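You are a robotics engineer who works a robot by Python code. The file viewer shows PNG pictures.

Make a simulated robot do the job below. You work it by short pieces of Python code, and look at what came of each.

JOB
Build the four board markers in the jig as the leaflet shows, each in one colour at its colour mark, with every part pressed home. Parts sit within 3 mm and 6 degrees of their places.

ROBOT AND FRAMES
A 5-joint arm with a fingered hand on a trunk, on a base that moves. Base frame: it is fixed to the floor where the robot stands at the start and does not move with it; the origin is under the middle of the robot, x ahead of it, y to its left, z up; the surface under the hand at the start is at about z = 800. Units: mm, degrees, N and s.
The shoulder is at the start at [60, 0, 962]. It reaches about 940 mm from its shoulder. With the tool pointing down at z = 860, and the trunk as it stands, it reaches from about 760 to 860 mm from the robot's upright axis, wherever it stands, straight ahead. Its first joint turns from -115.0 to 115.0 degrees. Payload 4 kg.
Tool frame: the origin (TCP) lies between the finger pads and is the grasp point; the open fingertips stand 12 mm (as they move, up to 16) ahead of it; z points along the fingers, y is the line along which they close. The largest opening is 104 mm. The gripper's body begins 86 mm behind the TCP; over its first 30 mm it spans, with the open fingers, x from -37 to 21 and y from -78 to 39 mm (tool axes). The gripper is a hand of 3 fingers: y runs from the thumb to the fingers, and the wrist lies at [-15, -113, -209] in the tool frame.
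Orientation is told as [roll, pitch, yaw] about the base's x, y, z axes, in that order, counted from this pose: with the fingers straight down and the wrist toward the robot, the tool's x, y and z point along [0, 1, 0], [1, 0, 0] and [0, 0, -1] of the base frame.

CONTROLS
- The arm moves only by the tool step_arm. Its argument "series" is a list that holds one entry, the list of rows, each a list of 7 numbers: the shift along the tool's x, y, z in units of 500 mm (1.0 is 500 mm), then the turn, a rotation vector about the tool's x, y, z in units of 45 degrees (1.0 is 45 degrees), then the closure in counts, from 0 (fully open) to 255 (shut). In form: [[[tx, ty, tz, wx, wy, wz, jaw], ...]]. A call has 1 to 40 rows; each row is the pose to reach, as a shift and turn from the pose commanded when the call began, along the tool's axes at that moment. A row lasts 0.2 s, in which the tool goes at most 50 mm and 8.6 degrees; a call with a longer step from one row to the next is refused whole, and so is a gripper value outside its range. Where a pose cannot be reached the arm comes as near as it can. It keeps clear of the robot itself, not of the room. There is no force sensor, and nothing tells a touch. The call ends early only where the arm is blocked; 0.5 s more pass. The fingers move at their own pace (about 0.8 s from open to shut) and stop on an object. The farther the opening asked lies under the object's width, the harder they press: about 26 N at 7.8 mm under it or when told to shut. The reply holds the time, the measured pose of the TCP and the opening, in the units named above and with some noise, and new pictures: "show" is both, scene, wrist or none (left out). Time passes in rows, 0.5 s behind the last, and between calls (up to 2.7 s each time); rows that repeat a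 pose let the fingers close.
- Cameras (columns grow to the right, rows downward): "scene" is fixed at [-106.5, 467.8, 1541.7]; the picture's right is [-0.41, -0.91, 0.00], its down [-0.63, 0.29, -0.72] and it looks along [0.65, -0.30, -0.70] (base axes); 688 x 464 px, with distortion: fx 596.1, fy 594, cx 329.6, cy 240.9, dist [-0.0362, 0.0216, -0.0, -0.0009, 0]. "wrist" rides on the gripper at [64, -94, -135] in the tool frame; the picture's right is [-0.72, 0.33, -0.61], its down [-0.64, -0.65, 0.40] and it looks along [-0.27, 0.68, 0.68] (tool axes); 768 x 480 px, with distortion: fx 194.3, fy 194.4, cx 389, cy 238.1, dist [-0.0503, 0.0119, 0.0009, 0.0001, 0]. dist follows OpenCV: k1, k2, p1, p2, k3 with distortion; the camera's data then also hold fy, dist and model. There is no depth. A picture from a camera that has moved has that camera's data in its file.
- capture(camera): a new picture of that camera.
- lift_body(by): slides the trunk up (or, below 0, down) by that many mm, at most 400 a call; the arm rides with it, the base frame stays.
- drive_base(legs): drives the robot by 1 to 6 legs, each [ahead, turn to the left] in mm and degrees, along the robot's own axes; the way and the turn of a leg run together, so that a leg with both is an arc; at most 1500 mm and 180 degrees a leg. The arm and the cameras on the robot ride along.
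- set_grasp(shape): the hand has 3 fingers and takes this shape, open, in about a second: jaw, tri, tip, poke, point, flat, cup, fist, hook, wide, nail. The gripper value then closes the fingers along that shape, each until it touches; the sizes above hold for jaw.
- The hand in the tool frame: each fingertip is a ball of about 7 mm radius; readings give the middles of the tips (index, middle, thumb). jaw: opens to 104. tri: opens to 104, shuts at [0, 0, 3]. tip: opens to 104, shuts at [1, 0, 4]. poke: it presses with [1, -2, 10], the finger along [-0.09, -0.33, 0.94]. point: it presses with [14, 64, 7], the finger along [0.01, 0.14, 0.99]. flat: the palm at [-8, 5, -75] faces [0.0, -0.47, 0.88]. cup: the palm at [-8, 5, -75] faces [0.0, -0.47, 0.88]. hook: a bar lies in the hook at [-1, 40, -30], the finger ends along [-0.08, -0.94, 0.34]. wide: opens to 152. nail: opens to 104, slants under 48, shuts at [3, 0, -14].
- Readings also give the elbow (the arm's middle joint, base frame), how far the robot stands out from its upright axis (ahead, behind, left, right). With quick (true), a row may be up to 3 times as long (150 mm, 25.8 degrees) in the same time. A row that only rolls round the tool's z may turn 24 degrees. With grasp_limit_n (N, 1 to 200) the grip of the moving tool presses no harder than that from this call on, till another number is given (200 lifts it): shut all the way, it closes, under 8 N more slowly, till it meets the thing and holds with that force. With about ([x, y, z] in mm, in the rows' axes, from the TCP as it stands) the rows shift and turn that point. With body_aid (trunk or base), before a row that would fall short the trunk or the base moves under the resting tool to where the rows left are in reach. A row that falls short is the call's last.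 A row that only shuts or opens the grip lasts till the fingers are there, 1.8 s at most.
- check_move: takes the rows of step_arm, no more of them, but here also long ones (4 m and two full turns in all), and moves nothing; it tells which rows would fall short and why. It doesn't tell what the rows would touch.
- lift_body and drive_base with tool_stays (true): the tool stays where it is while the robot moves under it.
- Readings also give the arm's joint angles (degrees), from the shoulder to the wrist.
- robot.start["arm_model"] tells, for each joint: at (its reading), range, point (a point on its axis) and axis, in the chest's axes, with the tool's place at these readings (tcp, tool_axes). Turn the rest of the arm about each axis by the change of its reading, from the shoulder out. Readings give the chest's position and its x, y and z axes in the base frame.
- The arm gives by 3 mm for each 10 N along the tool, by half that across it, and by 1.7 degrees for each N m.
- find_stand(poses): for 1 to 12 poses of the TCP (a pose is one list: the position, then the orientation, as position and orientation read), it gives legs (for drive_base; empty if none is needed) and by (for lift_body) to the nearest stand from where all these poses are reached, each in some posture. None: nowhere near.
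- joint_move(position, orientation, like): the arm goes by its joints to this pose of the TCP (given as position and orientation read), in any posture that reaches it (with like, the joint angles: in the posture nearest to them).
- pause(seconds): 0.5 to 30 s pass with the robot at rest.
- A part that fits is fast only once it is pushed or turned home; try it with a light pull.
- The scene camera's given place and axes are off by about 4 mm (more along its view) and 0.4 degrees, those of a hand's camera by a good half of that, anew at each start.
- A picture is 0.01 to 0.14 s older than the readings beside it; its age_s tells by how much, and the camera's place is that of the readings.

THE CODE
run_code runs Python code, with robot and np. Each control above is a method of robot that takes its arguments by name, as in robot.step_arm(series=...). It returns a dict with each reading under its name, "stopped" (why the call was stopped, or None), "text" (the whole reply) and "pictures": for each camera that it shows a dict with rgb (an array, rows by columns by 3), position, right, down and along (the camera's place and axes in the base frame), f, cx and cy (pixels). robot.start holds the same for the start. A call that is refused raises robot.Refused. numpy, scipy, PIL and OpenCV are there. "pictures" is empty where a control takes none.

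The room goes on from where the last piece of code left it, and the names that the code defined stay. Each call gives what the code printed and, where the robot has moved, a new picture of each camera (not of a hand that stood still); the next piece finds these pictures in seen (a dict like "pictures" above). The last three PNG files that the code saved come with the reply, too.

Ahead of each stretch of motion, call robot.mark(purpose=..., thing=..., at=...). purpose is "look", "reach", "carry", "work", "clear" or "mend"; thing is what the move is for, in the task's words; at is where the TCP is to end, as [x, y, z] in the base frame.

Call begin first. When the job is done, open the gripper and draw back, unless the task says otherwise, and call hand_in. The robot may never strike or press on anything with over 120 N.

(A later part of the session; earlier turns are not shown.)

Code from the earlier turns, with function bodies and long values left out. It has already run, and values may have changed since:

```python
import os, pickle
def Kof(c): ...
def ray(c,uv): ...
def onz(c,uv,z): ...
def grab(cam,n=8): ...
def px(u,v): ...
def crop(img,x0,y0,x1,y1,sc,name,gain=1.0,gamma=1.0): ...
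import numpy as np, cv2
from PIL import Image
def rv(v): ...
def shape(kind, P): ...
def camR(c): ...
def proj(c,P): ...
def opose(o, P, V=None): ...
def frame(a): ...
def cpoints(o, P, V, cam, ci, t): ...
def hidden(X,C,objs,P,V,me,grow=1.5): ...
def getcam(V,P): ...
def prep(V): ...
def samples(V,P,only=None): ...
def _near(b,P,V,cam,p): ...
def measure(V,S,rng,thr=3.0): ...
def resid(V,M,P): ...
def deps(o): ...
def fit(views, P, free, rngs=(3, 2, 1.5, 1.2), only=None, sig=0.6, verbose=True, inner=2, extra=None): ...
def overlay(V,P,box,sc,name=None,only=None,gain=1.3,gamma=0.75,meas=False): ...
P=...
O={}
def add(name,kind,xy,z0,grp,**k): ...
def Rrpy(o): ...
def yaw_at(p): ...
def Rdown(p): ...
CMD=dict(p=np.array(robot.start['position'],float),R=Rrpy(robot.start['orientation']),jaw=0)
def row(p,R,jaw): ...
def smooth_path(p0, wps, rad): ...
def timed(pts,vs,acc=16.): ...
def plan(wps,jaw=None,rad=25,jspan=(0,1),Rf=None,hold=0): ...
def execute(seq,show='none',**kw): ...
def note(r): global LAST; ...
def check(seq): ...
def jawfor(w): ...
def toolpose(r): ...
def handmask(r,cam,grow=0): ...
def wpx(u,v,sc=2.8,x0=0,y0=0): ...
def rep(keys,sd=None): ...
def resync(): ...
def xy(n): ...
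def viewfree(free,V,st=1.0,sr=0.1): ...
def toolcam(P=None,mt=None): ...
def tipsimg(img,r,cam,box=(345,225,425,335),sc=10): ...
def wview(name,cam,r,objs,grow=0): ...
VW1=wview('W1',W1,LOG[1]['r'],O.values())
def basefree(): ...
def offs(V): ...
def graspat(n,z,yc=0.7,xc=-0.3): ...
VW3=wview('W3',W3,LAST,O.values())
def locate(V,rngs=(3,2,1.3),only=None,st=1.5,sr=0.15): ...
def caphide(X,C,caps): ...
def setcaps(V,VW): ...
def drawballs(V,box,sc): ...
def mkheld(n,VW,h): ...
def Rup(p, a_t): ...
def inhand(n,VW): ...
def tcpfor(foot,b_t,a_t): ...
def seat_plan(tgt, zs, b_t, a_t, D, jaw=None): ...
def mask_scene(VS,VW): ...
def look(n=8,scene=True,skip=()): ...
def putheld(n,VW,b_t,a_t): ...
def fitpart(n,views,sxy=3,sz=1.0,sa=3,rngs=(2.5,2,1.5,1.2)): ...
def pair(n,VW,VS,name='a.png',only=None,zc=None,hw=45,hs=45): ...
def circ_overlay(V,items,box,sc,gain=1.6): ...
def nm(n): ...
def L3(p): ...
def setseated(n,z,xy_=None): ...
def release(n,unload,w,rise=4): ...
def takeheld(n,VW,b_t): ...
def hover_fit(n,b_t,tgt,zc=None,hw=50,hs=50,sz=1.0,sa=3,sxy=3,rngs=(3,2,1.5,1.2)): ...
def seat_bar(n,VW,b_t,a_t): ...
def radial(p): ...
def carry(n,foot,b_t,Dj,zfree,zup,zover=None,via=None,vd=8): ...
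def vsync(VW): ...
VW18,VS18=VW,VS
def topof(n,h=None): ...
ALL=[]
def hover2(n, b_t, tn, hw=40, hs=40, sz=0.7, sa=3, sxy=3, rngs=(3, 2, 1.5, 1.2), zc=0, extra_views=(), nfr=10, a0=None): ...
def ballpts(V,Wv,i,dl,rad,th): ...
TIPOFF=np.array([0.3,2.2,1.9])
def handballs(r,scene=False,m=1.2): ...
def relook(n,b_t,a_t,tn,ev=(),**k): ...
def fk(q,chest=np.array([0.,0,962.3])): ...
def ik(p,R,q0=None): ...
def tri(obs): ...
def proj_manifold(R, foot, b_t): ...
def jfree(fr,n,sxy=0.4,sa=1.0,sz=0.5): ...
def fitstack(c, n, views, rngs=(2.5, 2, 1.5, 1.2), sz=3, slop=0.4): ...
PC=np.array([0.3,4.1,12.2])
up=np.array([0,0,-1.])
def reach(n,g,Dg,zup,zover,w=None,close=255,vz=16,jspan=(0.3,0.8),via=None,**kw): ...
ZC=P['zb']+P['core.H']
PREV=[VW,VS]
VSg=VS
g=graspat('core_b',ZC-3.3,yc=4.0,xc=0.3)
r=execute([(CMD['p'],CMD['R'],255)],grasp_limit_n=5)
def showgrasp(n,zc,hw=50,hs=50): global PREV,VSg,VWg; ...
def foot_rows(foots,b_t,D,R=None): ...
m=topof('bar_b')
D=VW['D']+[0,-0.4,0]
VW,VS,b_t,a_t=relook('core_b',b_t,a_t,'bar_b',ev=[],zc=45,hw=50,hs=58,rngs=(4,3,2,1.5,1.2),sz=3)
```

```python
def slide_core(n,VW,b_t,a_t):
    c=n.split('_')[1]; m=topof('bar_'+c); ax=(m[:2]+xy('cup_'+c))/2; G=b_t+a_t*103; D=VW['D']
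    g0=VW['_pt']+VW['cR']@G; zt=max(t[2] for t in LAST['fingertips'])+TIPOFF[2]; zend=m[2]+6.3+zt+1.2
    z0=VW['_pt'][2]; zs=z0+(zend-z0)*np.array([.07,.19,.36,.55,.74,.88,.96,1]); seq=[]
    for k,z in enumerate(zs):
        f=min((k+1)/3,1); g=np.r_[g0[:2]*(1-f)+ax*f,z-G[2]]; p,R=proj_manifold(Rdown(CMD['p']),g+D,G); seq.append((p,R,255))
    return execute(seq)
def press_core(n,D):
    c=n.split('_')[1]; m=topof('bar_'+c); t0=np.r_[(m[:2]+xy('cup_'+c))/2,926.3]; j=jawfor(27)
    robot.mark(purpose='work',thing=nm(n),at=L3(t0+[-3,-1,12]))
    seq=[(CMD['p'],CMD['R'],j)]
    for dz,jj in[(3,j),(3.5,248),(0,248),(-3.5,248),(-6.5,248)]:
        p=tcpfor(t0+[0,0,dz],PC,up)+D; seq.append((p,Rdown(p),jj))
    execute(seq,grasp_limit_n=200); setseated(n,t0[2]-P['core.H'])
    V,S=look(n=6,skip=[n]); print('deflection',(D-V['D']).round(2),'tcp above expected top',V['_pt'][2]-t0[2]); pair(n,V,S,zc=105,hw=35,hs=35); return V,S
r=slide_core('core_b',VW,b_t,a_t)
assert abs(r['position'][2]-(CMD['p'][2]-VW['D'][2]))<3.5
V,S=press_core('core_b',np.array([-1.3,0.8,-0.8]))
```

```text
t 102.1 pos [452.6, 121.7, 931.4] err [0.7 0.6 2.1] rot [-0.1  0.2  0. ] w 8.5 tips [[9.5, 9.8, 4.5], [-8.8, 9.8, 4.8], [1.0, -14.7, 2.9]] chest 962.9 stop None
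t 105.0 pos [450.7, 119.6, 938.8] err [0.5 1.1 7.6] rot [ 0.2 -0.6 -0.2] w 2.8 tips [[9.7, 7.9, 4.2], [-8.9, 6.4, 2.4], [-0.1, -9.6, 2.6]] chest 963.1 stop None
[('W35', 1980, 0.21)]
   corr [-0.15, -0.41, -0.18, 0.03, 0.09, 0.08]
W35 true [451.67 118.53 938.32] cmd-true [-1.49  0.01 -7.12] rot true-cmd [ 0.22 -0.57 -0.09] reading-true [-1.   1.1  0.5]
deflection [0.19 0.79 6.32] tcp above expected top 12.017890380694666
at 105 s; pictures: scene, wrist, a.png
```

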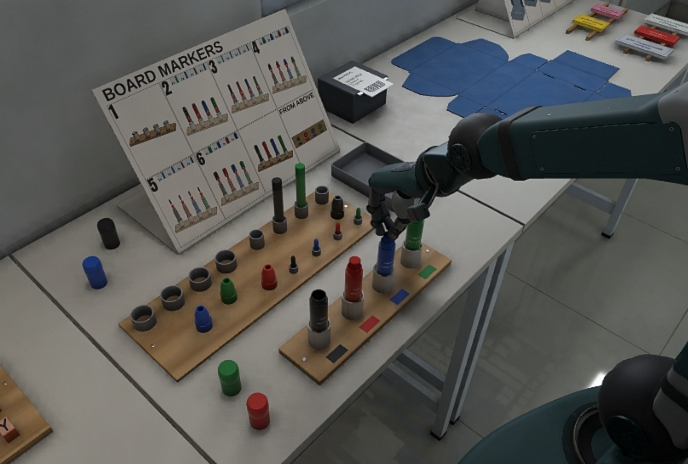

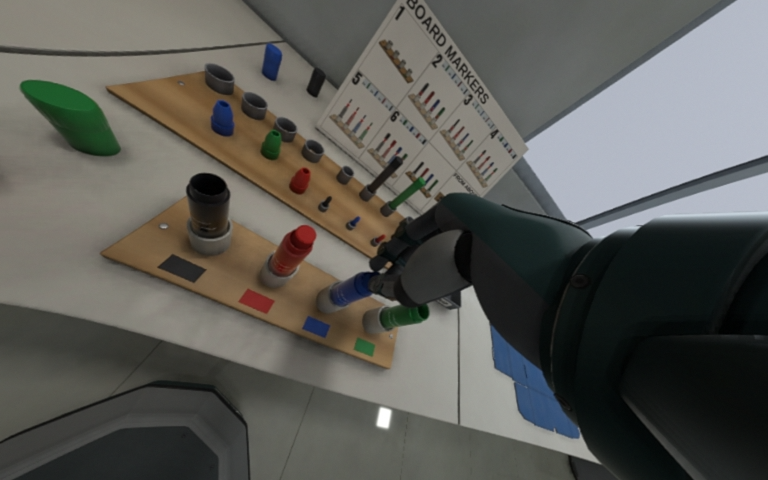

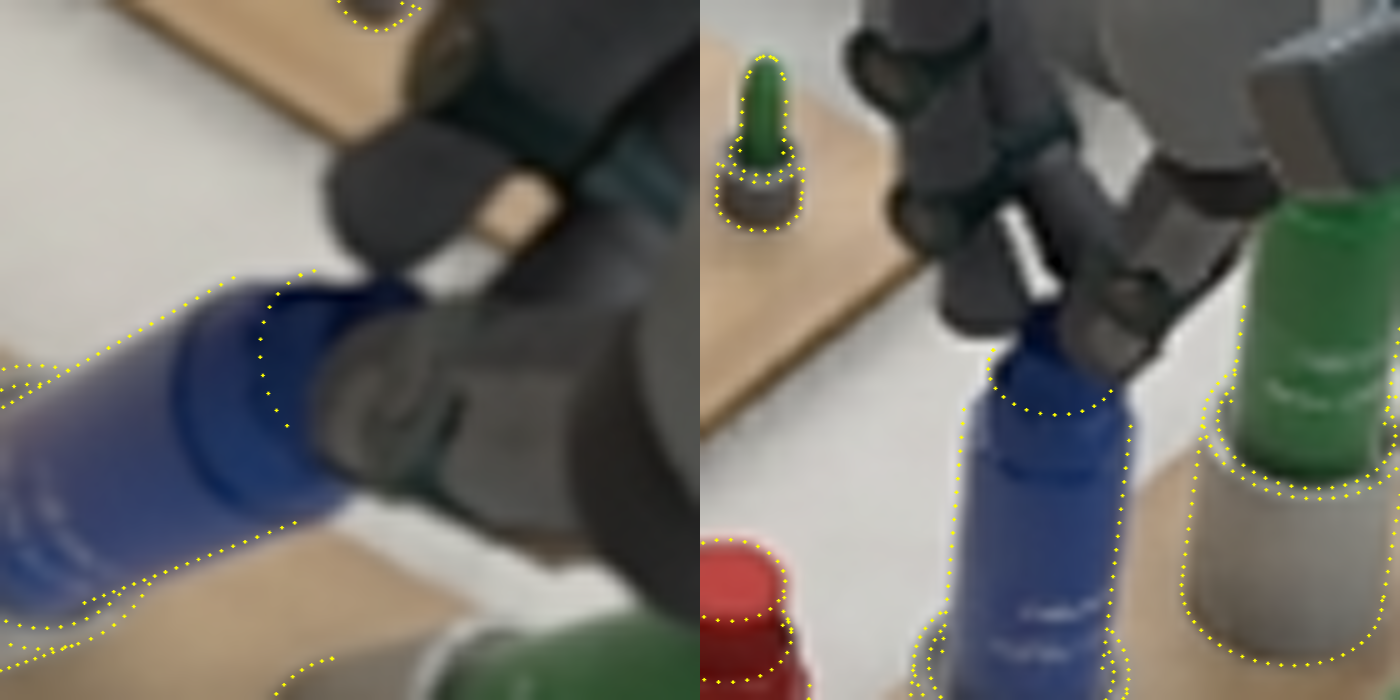

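```python
def get_core(n,Dg):
    g=graspat(n,ZC-3.0,yc=3.3,xc=0.0)
    r=reach(n,g,np.array(Dg),952,944,w=30,jspan=(0.06,0.4),vz=10,close=None)
    assert 24<r['width']<38 and abs(r['position'][2]-g[2])<4
    execute([(CMD['p'],CMD['R'],255)],grasp_limit_n=5)
    return showgrasp(n,70)
b_t=get_core('core_k',[-0.8,0.8,-1.5]); fitstack('b','core_b',[VSg])
assert 6<LAST['width']<14
m=topof('bar_k'); b_t=np.array([-1.5,1.0,b_t[2]])
carry('core_k',m+[0,0,7],b_t,np.array([-1.2,1.0,-1.0]),30,1044,1048)
print(LAST['joint angles'])
VW,VS,b_t,a_t=hover2('core_k',b_t,'bar_k',extra_views=[VSg],zc=45,hw=50,hs=58,rngs=(5,3,2,1.5,1.2),sxy=5,sa=4)
```

```text
t 107.4 pos [649.6, 221.6, 915.8] err [ 0.8 -1.4  1.7] rot [ 0.2 -0.  -0.3] w 28.1 tips [[9.3, 22.1, 4.0], [-9.6, 21.9, 4.2], [0.2, -22.9, 3.0]] chest 962.9 stop None
t 108.6 pos [649.6, 221.6, 916.0] err [ 0.8 -1.4  1.9] rot [ 0.2 -0.  -0.3] w 9.8 tips [[8.8, 10.1, 3.4], [-8.8, 11.2, 4.0], [0.3, -15.0, 3.1]] chest 962.9 stop None
[('W36', 1588, 0.14)]
   corr [-0.31, -0.4, 1.2, 0.05, 0.12, 0.02]
W36 true [649.09 222.13 915.45] cmd-true [-0.27  0.88 -1.31] rot true-cmd [ 0.17 -0.17 -0.29] reading-true [ 0.5 -0.5  0.5]
part in hand frame [ -0.1    3.82 109.24]
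[('S36', 87, 0.13)]
Jbar_b.x=454.93(0.37) Jbar_b.y=119.12(0.34) Jbar_b.ax=0.27(0.37) Jbar_b.ay=-0.13(0.28) Jbar_b.z=810.15(0.10) Jcore_b.x=454.93(0.53) Jcore_b.y=119.12(0.51) Jcore_b.z=813.08(0.84) Jcore_b.ax=0.32(0.45) Jcore_b.ay=-0.07(0.35)
foot above barrel foot 2.94 top [455.55 118.98 925.51]
t 111.8 pos [394.7, 259.7, 1031.1] err [1.2 0.4 0.4] rot [ 0.2 -0.1 -0.3] w 8.7 tips [[8.8, 9.4, 4.4], [-8.8, 11.2, 4.0], [-0.1, -14.1, 2.3]] chest 962.9 stop None
[-35.7, -13.4, 0.0, 119.2, 0.0, 37.1, 0.3]
[('W37', 1207, 0.21)]
   corr [-0.62, -0.44, 1.29, 0.04, -0.08, 0.09]
W37 true [ 394.54  259.06 1032.05] cmd-true [-1.03  0.2  -1.37] rot true-cmd [ 0.21 -0.08 -0.31] reading-true [ 0.2  0.6 -0.9]
[('W37', 88, 0.36), ('S37', 90, 0.19)]
Hcore_k.x=393.69(0.56) Hcore_k.y=258.05(0.19) Hcore_k.z=921.92(0.47) Hcore_k.ax=2.83(0.44) Hcore_k.ay=0.75(0.17)
[('W37', 44, 0.21), ('S37', 61, 0.09), ('S36', 86, 0.08)]
Jbar_k.x=395.53(0.36) Jbar_k.y=257.54(0.27) Jbar_k.ax=0.22(0.24) Jbar_k.ay=0.19(0.19) Jbar_k.z=810.15(0.19)
in hand [ -0.33  -1.29 110.13] [-1.05  2.74] foot-mouth [-2.25  0.16  6.47]
at 112 s; pictures: scene, wrist, g.png, a.png
```

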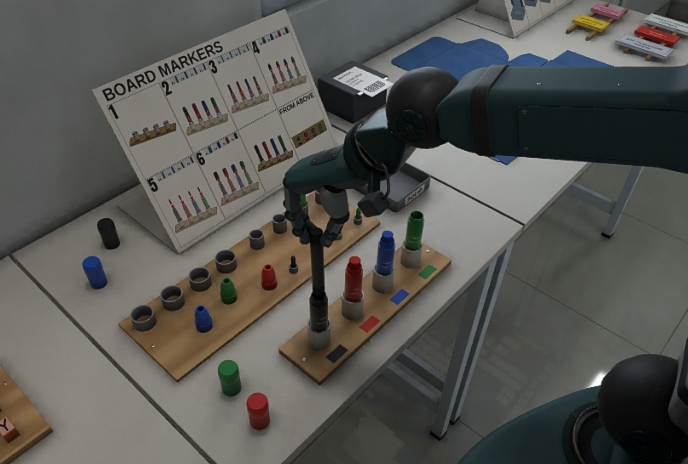

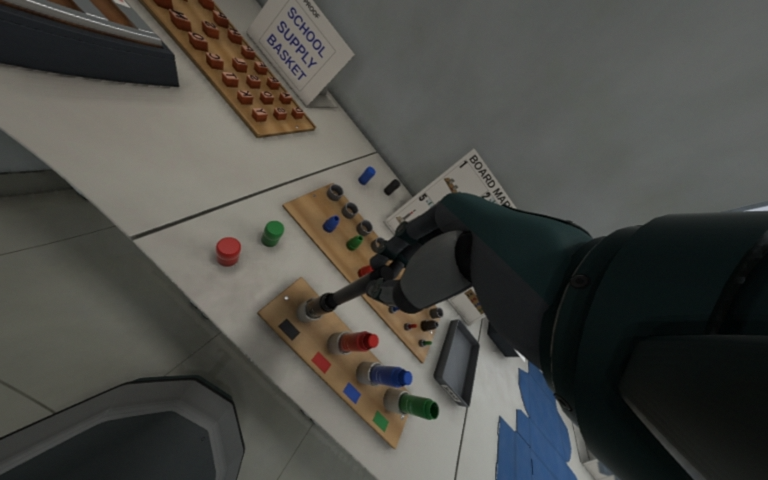

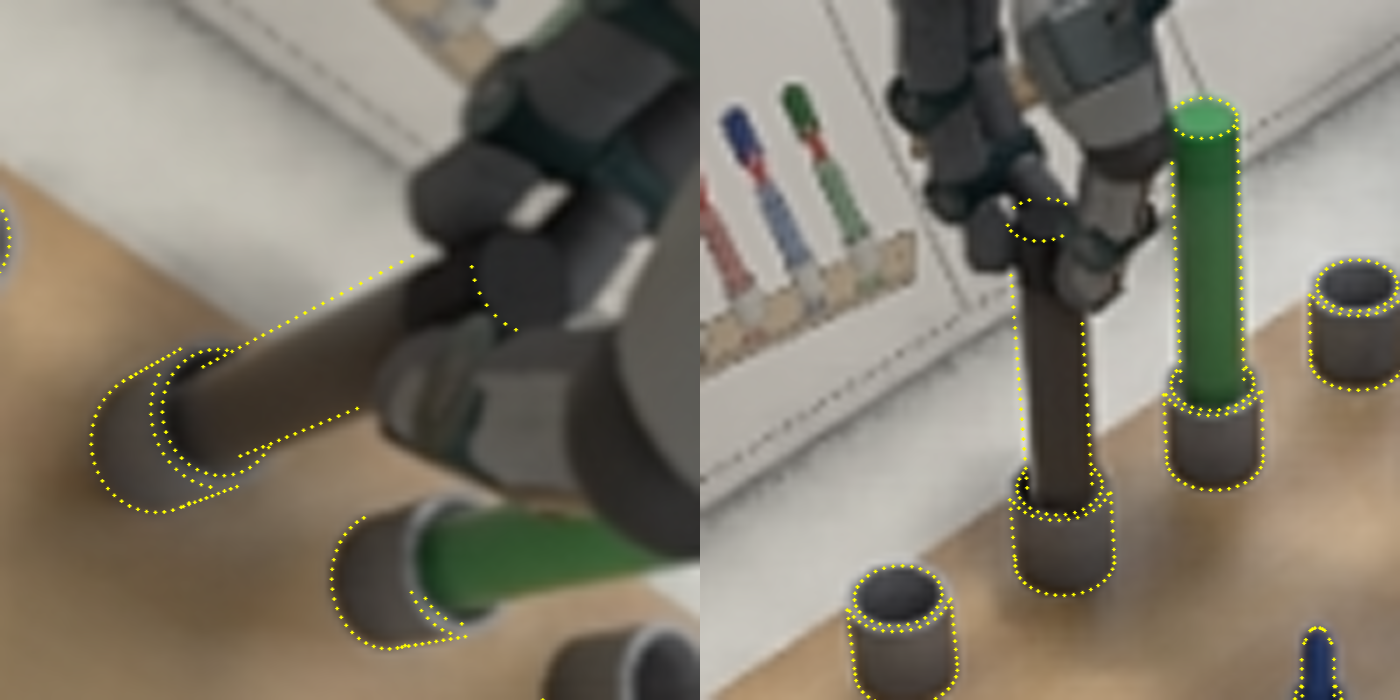

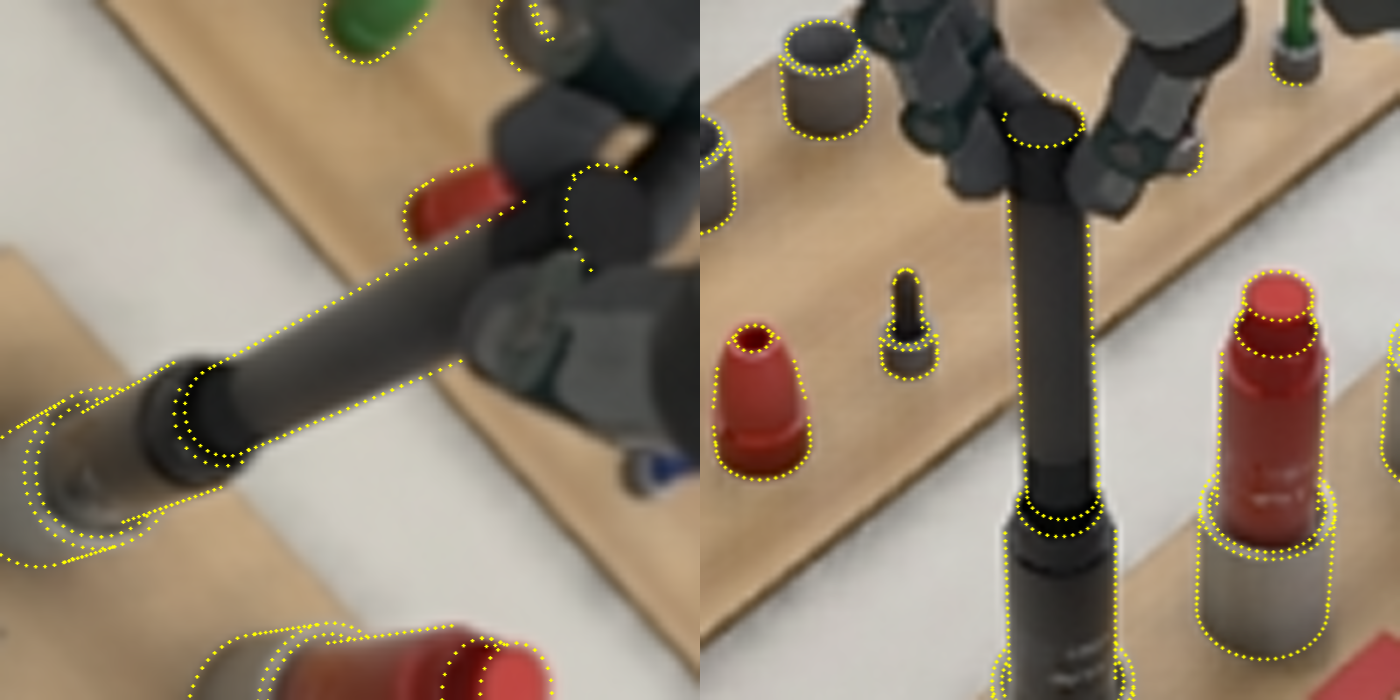

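```python
m=topof('bar_k'); robot.mark(purpose='work',thing=nm('core_k'),at=L3(m+[0,0,13]))
D=VW['D']+[-0.3,0,0]
execute(foot_rows([m+[0,0,3.5],m+[0,0,-0.5],m+[0,0,-6]],b_t,D))
VW,VS,b_t,a_t=relook('core_k',b_t,a_t,'bar_k',ev=[],zc=45,hw=50,hs=58,rngs=(4,3,2,1.5,1.2),sz=3)
```

```text
t 112.6 pos [396.8, 259.5, 1023.7] err [1.3 0.4 5.5] rot [ 0.1 -0.2 -0.2] w 9.7 tips [[9.1, 9.9, 4.1], [-8.8, 11.2, 4.0], [-0.1, -14.1, 2.3]] chest 963.1 stop None
[('W38', 1223, 0.19)]
   corr [-0.32, 0.51, 1.28, 0.0, -0.04, -0.03]
W38 true [ 396.07  259.36 1022.79] cmd-true [-0.61 -0.26 -4.59] rot true-cmd [ 0.12 -0.27 -0.23] reading-true [0.7 0.1 0.9]
[('W38', 80, 0.27), ('S38', 88, 0.19)]
Hcore_k.x=398.44(0.67) Hcore_k.y=254.89(0.18) Hcore_k.z=913.99(0.73) Hcore_k.ax=0.63(0.60) Hcore_k.ay=2.63(0.18)
[('W38', 49, 0.29), ('S38', 56, 0.22)]
Jbar_k.x=395.62(0.38) Jbar_k.y=257.30(0.31) Jbar_k.ax=1.27(0.29) Jbar_k.ay=-0.78(0.23) Jbar_k.z=810.19(0.20)
in hand [ -5.02  -0.69 108.8 ] [1.77 2.04] foot-mouth [ 0.48 -0.97 -1.46]
at 113 s; pictures: scene, wrist, a.png
```

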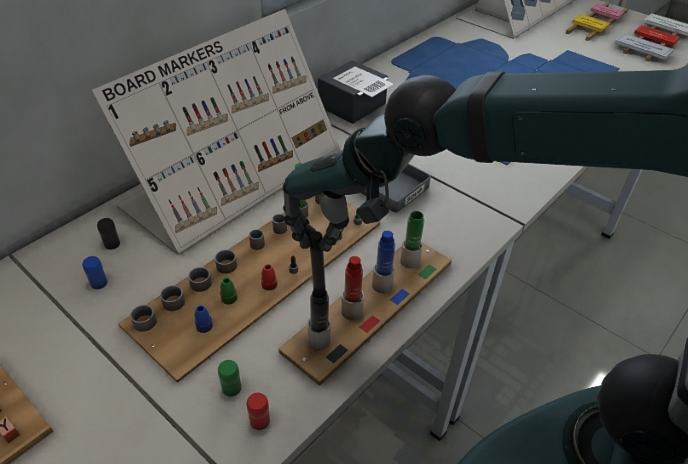

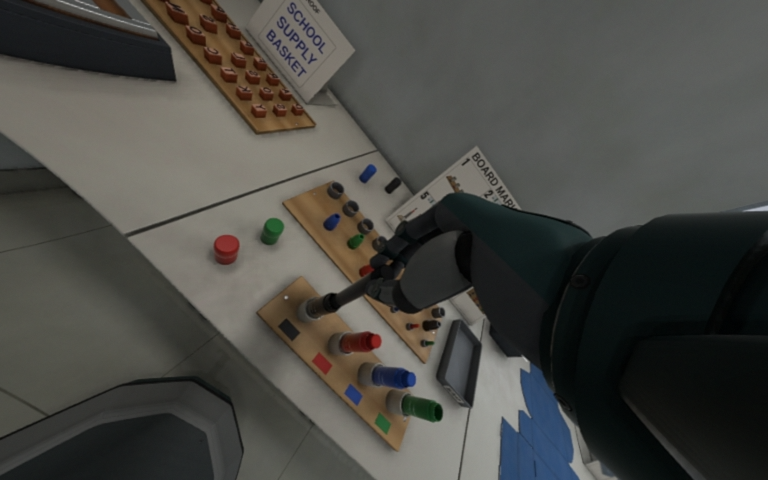

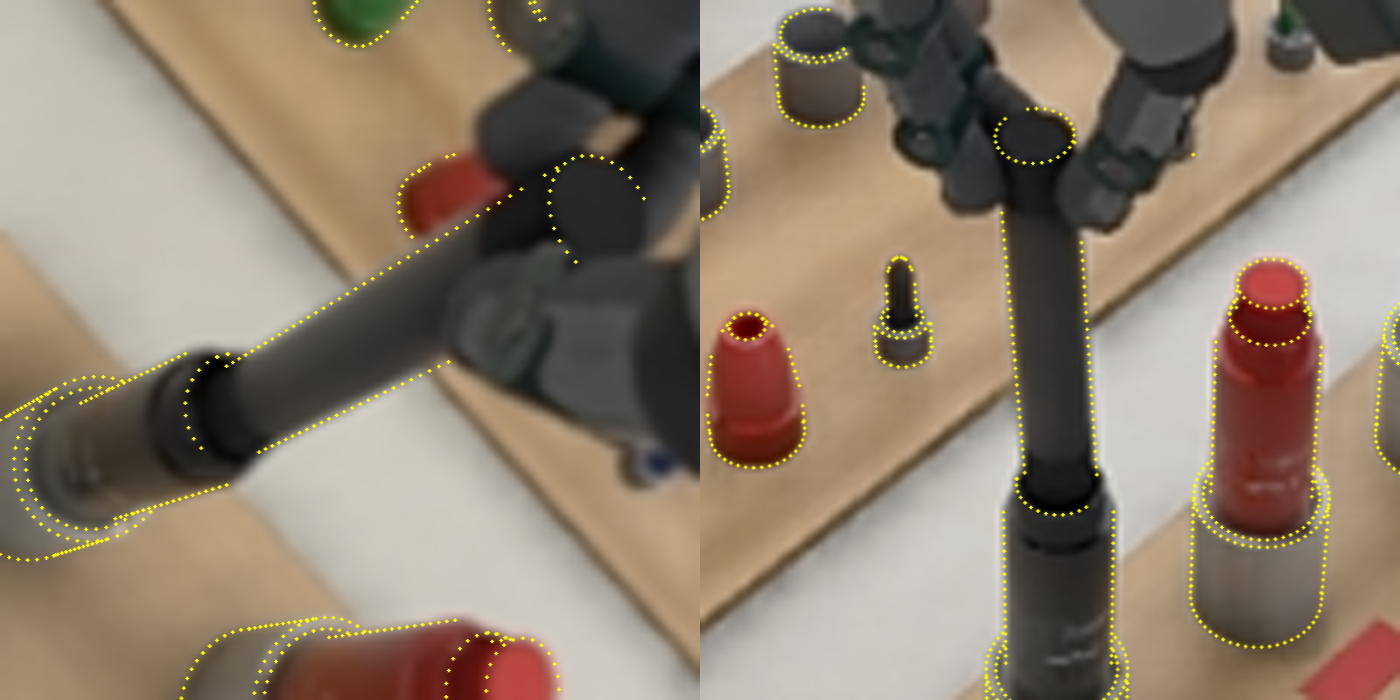

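```python
src=open('vis.py').read()
src=src.replace("""s=[(g('R'),0,g('R'),g('H'))]; return s,s,[(g('R'),0),(g('R'),g('H'))]
    if kind=='cone':""","""s=[(g('R'),0,g('R'),g('H'))]; return s,s,[(g('Rb'),0),(g('Rt'),g('H')),(g('R'),g('Hb')),(g('R'),g('Ht'))]
    if kind=='cone':""")
src=src.replace("FRONT={","FRONT={('core',2),('core',3),('core',0),").replace("POL={","POL={('core',2):-1,('core',3):1,")
open('vis.py','w').write(src); exec(src)
P.update({'core.Rb':8.2,'core.Rt':8.2,'core.Hb':12.,'core.Ht':97.})
def heldfree(n,sxy=3,sz=1,sa=3):
    i=O[n]['id'] if n in O else n; return {i+'.x':(None,sxy),i+'.y':(None,sxy),i+'.z':(None,sz),i+'.ax':(None,sa),i+'.ay':(None,sa)}
names=[a['name'] for a,b in ALL]; print(names)
Wb,Sb=ALL[names.index('W33')]
P.update({'Hcore_b.x':455.2,'Hcore_b.y':114.07,'Hcore_b.z':919.97,'Hcore_b.ax':1.13,'Hcore_b.ay':1.67})
fr=heldfree('Hcore_b',sz=0.4); fr.update({k:(None,2) for k in('core.Hb','core.Ht')}); fr['core.Rt']=(None,0.3)
sd=fit([Wb,Sb,VW18,VW3,VW1],P,fr,rngs=(3,2,1.5,1.2),only=['core_b','core_k','core_g']); rep(fr,sd)
overlay(Wb,P,(305,255,400,325),12,'b.png',gain=1.8)
W7,S7=ALL[names.index('W37')]; keep={k:P[k] for k in P if k.startswith(('Hcore_k','Jbar_k'))}
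P.update({'Hcore_k.x':393.69,'Hcore_k.y':258.05,'Hcore_k.z':922.6,'Hcore_k.ax':2.83,'Hcore_k.ay':0.75,'Jbar_k.x':395.53,'Jbar_k.y':257.54,'Jbar_k.ax':0.22,'Jbar_k.ay':0.19})
fr=heldfree('Hcore_k',sz=0.5); fr['core.R']=(8.22,0.2); sd=fit([W7,S7],P,fr,rngs=(2,1.5,1.2),only=['core_k']); rep(fr,sd); P['core.R']=8.22
a=overlay(W7,P,(310,258,395,318),11,gain=2.6); b=overlay(S7,P,(298,228,342,310),8,gain=2.6)
Image.fromarray(np.hstack([a[:656],b[:656]])).save('a.png'); P.update(keep)
```

```text
['W19', 'W20', 'W21', 'W22', 'W24', 'W25', 'W26', 'W27', 'W33', 'W34', 'W37', 'W38']
[('W33', 213, 0.2), ('S33', 260, 0.15), ('W18', 308, 0.17), ('W3', 232, 0.14), ('W1', 243, 0.16)]
Hcore_b.x=455.35(0.38) Hcore_b.y=114.02(0.21) Hcore_b.z=919.90(0.33) Hcore_b.ax=1.13(0.26) Hcore_b.ay=1.67(0.17) core.Hb=13.46(1.21) core.Ht=93.84(0.39) core.Rt=8.28(0.04)
[('W37', 102, 0.24), ('S37', 115, 0.19)]
Hcore_k.x=395.56(0.43) Hcore_k.y=257.70(0.15) Hcore_k.z=922.82(0.37) Hcore_k.ax=1.38(0.34) Hcore_k.ay=1.03(0.15) core.R=8.14(0.07)
at 113 s; pictures: b.png, a.png
```

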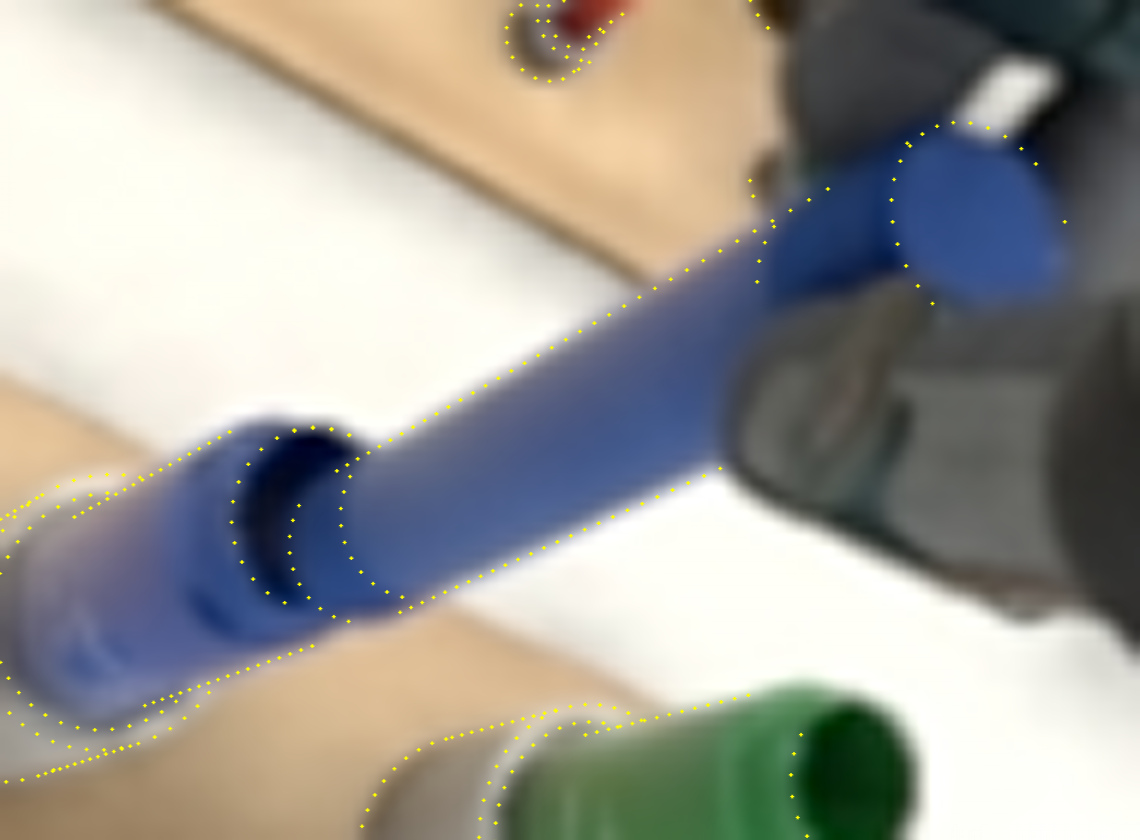

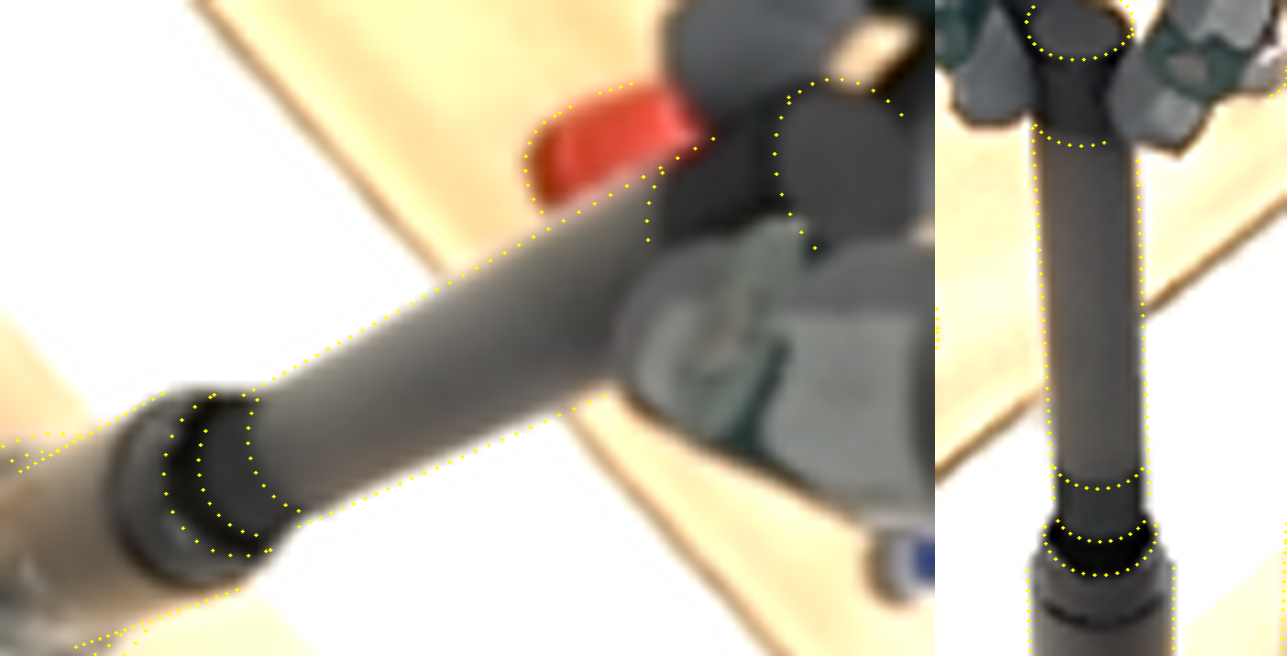

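```python
robot.mark(purpose='mend',thing=nm('core_k'),at=[394,260,1027])
p=CMD['p']+[-0.8,0.8,7.0]; p2=CMD['p']+[-1.8,1.4,7.5]
execute([(p,CMD['R'],255),(p2,CMD['R'],255)])
P.update({'Jbar_k.ax':0.4,'Jbar_k.ay':0})
VW,VS,b_t,a_t=relook('core_k',b_t,a_t,'bar_k',ev=[],zc=45,hw=50,hs=58,rngs=(3,2,1.5,1.2),sz=1)
def zoom2(n,VW,VS,h=0,name='b.png',hw=20,hs=17,gain=2.4):
    p,a=opose(O[n],P); q=p+a*h; ims=[]
    for V_,k in((VW,hw),(VS,hs)):
        u=np.round(proj(getcam(V_,P),q)[0]).astype(int); ims.append(cv2.resize(overlay(V_,P,(u[0]-k,u[1]-k,u[0]+k,u[1]+k),int(round(350/k)),gain=gain),(700,700)))
    Image.fromarray(np.hstack(ims)).save(name)
zoom2('core_k',VW,VS)
```

```text
t 113.3 pos [396.1, 259.3, 1026.8] err [ 2.4 -1.2  1.1] rot [ 0.3 -0.  -0.2] w 9.6 tips [[8.9, 9.9, 3.5], [-8.8, 11.2, 4.0], [-0.1, -14.1, 2.3]] chest 962.9 stop None
[('W39', 1236, 0.19)]
   corr [-0.82, -1.89, 1.29, -0.0, -0.05, 0.04]
W39 true [ 394.84  259.72 1027.39] cmd-true [-1.17  0.78 -1.69] rot true-cmd [ 0.19  0.04 -0.11] reading-true [ 1.3 -0.4 -0.6]
[('W39', 107, 0.31), ('S39', 116, 0.21)]
Hcore_k.x=395.05(0.37) Hcore_k.y=259.55(0.15) Hcore_k.z=918.75(0.44) Hcore_k.ax=1.59(0.30) Hcore_k.ay=0.52(0.15)
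[('W39', 47, 0.23), ('S39', 57, 0.1)]
Jbar_k.x=395.59(0.37) Jbar_k.y=257.66(0.30) Jbar_k.ax=0.14(0.30) Jbar_k.ay=0.06(0.22) Jbar_k.z=810.15(0.20)
in hand [ -0.27   0.07 108.64] [-0.5   1.59] foot-mouth [-0.81  1.78  3.31]
at 113 s; pictures: scene, wrist, a.png, b.png
```

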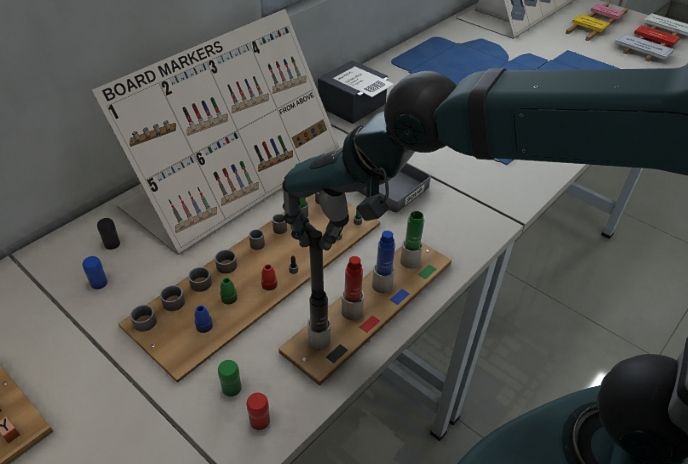

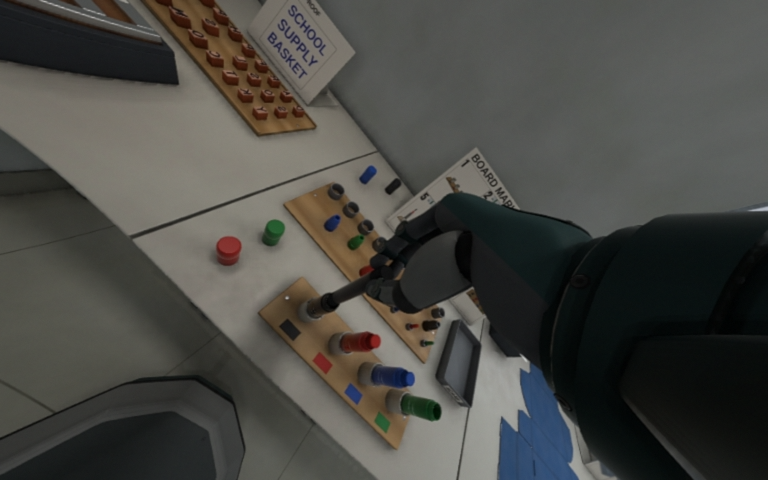

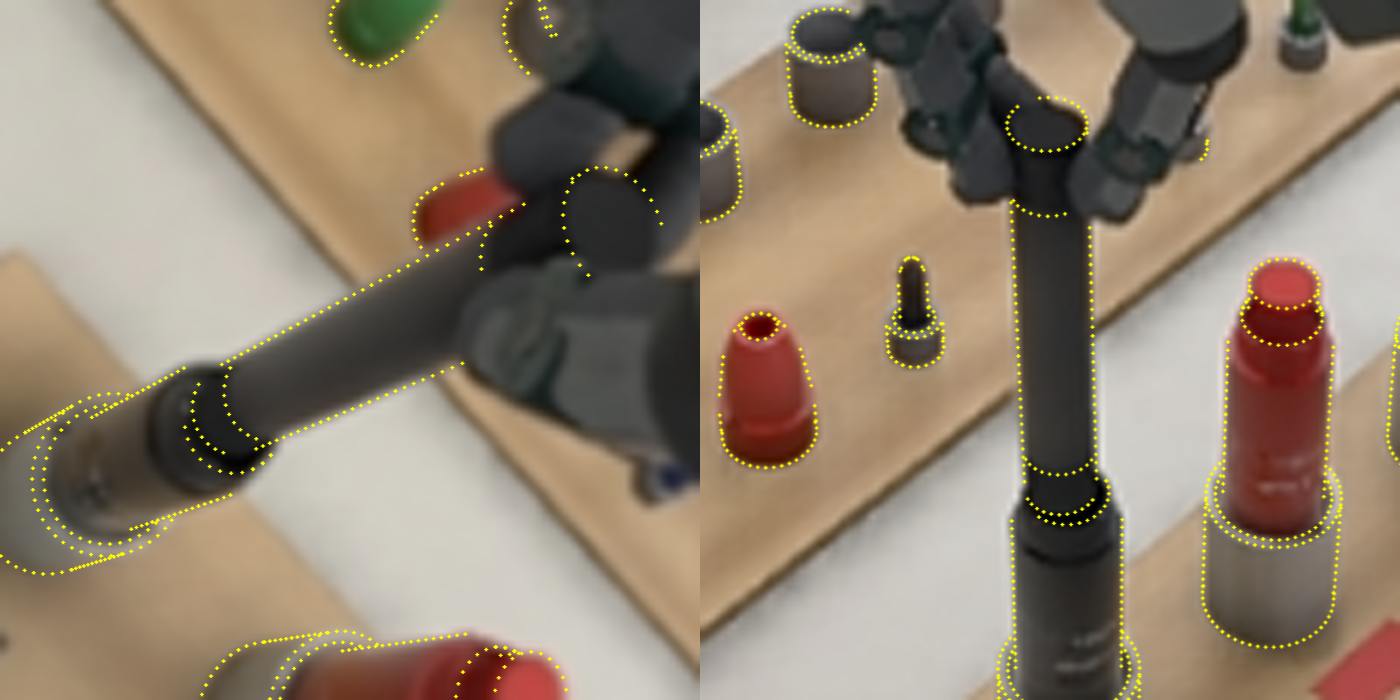

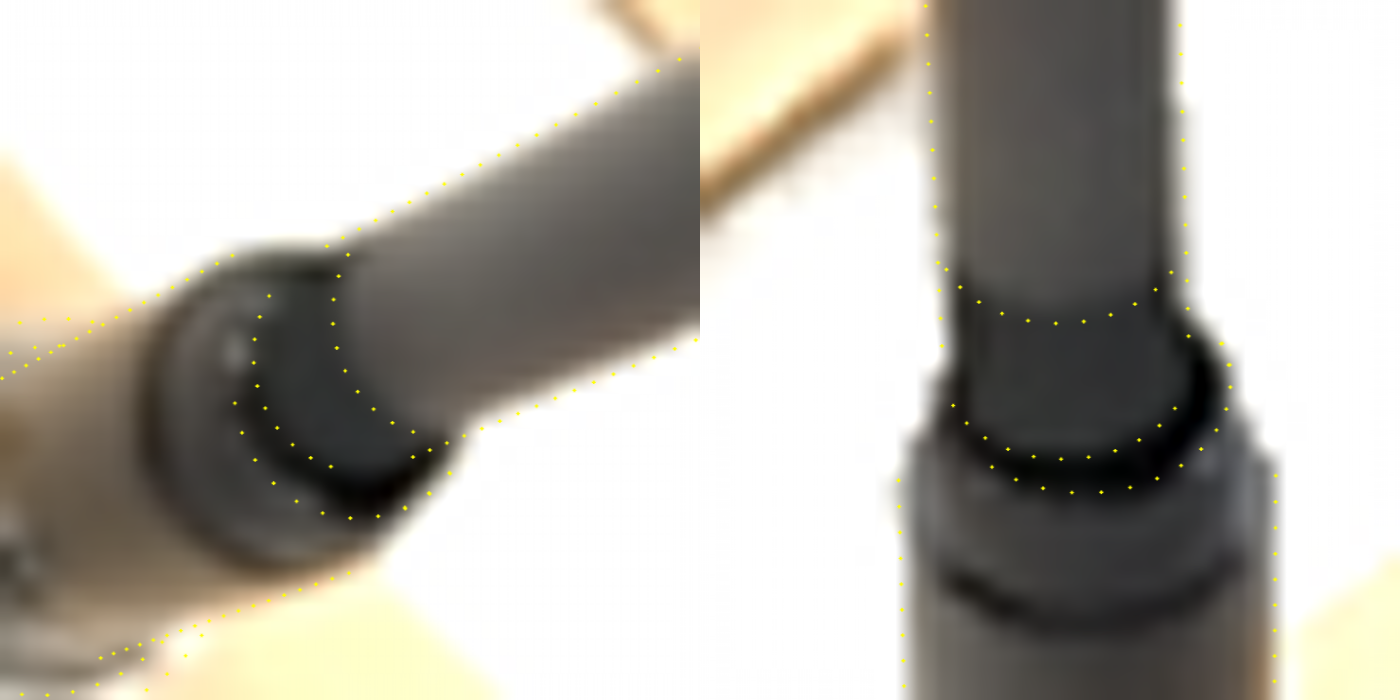

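```python
m=topof('bar_k'); robot.mark(purpose='work',thing=nm('core_k'),at=L3(m+[0,0,13]))
execute(foot_rows([m+[0,0,2.5],m+[0,0,-0.5],m+[0,0,-6]],b_t,VW['D']))
VW,VS,b_t,a_t=relook('core_k',b_t,a_t,'bar_k',ev=[],zc=45,hw=50,hs=58,rngs=(3,2,1.5,1.2),sz=3)
```

```text
t 114.3 pos [397.1, 259.3, 1017.4] err [2.6 0.6 1. ] rot [ 0.1  0.1 -0.3] w 9.6 tips [[8.9, 9.9, 3.5], [-8.8, 11.2, 4.0], [-0.1, -14.1, 2.3]] chest 962.9 stop None
[('W40', 1250, 0.19)]
   corr [-0.19, -0.22, -0.12, 0.07, -0.11, -0.07]
W40 true [ 394.95  258.77 1018.16] cmd-true [-0.48 -0.05 -1.77] rot true-cmd [ 0.08 -0.03 -0.2 ] reading-true [ 2.1  0.5 -0.8]
[('W40', 87, 0.21), ('S40', 102, 0.23)]
Hcore_k.x=395.81(0.47) Hcore_k.y=258.41(0.18) Hcore_k.z=909.78(0.54) Hcore_k.ax=0.61(0.41) Hcore_k.ay=0.66(0.16)
[('W40', 44, 0.25), ('S40', 50, 0.06)]
Jbar_k.x=395.58(0.37) Jbar_k.y=257.62(0.30) Jbar_k.ax=0.10(0.35) Jbar_k.ay=0.07(0.23) Jbar_k.z=810.16(0.20)
in hand [ -0.8    0.49 108.38] [0.18 0.88] foot-mouth [ 0.05  0.65 -5.67]
at 114 s; pictures: scene, wrist, a.png
```

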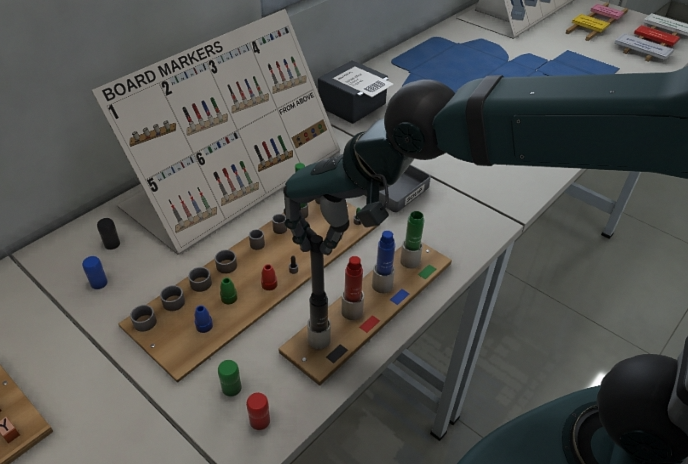

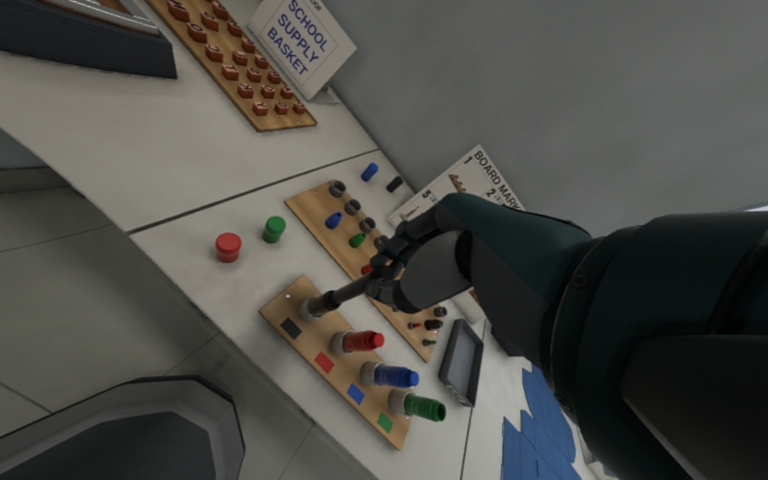

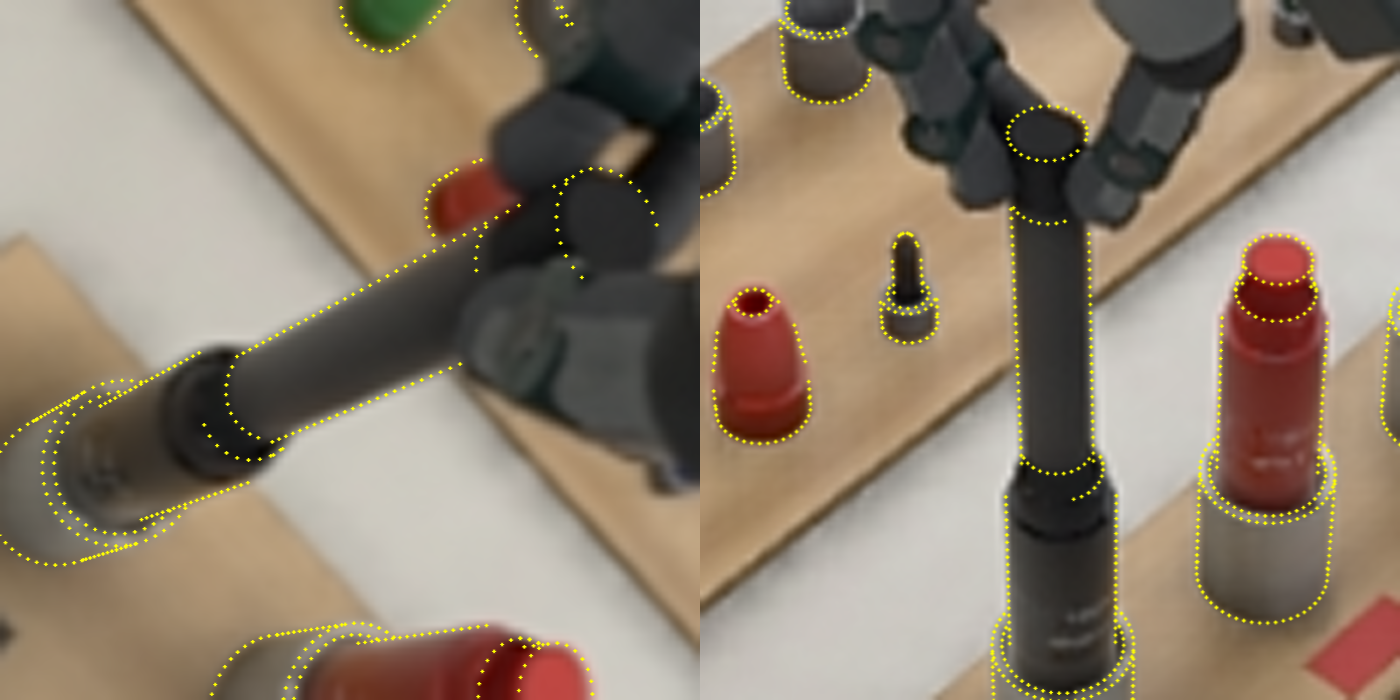

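```python
r=slide_core('core_k',VW,b_t,a_t)
assert abs(r['position'][2]-(CMD['p'][2]-VW['D'][2]))<3.5
V,S=press_core('core_k',np.array([-1.2,0.3,-1.2])); os.replace('a.png','p.png')
assert abs(V['_pt'][2]-938.3)<2 and LAST['fingertips'][2][1]<-5
b_t=get_core('core_g',[-0.2,0.9,-1.4]); fitstack('k','core_k',[VSg])
assert 6<LAST['width']<14
m=topof('bar_g'); b_t=np.array([-1.5,1.0,b_t[2]])
carry('core_g',m+[0,0,7],b_t,np.array([-1.0,1.8,-0.3]),30,1044,1048)
VW,VS,b_t,a_t=hover2('core_g',b_t,'bar_g',extra_views=[VSg],zc=45,hw=50,hs=58,rngs=(5,3,2,1.5,1.2),sxy=5,sa=4,sz=0.5); zoom2('core_g',VW,VS,gain=1.7)
```

```text
t 116.3 pos [393.9, 257.0, 929.8] err [0.7 0.2 2.7] rot [ 0.1 -0.1 -0.2] w 8.3 tips [[9.0, 8.6, 3.9], [-8.8, 11.2, 4.0], [-0.1, -14.1, 2.3]] chest 962.9 stop None
t 119.8 pos [393.1, 254.8, 938.9] err [ 1.8 -0.6  8.1] rot [ 0.2 -0.5 -0.2] w 4.0 tips [[9.0, 8.6, 3.9], [-8.9, 5.4, 1.9], [0.3, -10.0, 2.8]] chest 963.1 stop None
[('W41', 1412, 0.2)]
   corr [-1.2, -0.47, -0.45, -0.08, -0.01, 0.01]
W41 true [393.22 254.63 937.76] cmd-true [-1.9   0.74 -6.96] rot true-cmd [ 0.13 -0.58 -0.18] reading-true [-0.1  0.2  1.1]
deflection [ 0.7  -0.44  5.76] tcp above expected top 11.46243898114551
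t 122.5 pos [671.4, 172.3, 914.5] err [ 0.4 -0.4  0.3] rot [ 0.2  0.1 -0.1] w 29.6 tips [[8.4, 21.9, 4.0], [-8.7, 20.7, 3.7], [0.4, -22.9, 2.9]] chest 962.9 stop None
t 123.8 pos [671.3, 172.4, 914.9] err [ 0.3 -0.3  0.7] rot [ 0.2  0.1 -0.1] w 9.4 tips [[9.2, 9.5, 3.7], [-8.6, 10.1, 2.9], [-0.2, -14.5, 2.5]] chest 962.9 stop None
[('W42', 1438, 0.16)]
   corr [-0.52, -0.09, 0.86, -0.06, -0.04, -0.07]
W42 true [672.35 172.78 914.77] cmd-true [-1.3  -0.05 -0.53] rot true-cmd [ 0.06  0.04 -0.15] reading-true [-1.  -0.4  0.1]
part in hand frame [ -0.65   2.   108.56]
[('S42', 88, 0.1)]
Jbar_k.x=395.63(0.38) Jbar_k.y=257.63(0.32) Jbar_k.ax=0.25(0.43) Jbar_k.ay=-0.22(0.27) Jbar_k.z=810.15(0.10) Jcore_k.x=395.64(0.53) Jcore_k.y=257.62(0.50) Jcore_k.z=813.07(1.07) Jcore_k.ax=0.27(0.50) Jcore_k.ay=-0.18(0.33)
foot above barrel foot 2.92 top [396.16 257.28 925.49]
t 127.0 pos [483.2, 52.9, 1033.1] err [-0.1  0.   2.4] rot [ 0.  -0.1  0.1] w 8.0 tips [[9.2, 9.5, 3.7], [-9.4, 9.9, 5.3], [-0.1, -13.7, 2.5]] chest 962.9 stop None
[('W43', 2063, 0.2)]
   corr [1.16, -0.9, 0.25, -0.04, 0.08, -0.01]
W43 true [ 483.86   53.17 1032.12] cmd-true [-0.61 -0.28 -1.43] rot true-cmd [-0.1   0.1   0.15] reading-true [-0.7 -0.3  1. ]
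[('W43', 100, 0.14), ('S43', 97, 0.2)]
Hcore_g.x=482.94(0.40) Hcore_g.y=55.42(0.28) Hcore_g.z=923.57(0.40) Hcore_g.ax=1.65(0.26) Hcore_g.ay=-1.40(0.21)
[('W43', 47, 0.29), ('S43', 54, 0.09), ('S42', 76, 0.1)]
Jbar_g.x=484.69(0.35) Jbar_g.y=50.02(0.32) Jbar_g.ax=0.41(0.24) Jbar_g.ay=-0.15(0.22) Jbar_g.z=810.10(0.19)
in hand [  2.33  -0.72 108.55] [-1.54  1.52] foot-mouth [-2.52  5.69  8.18]
at 127 s; pictures: scene, wrist, g.png, a.png, b.png
```

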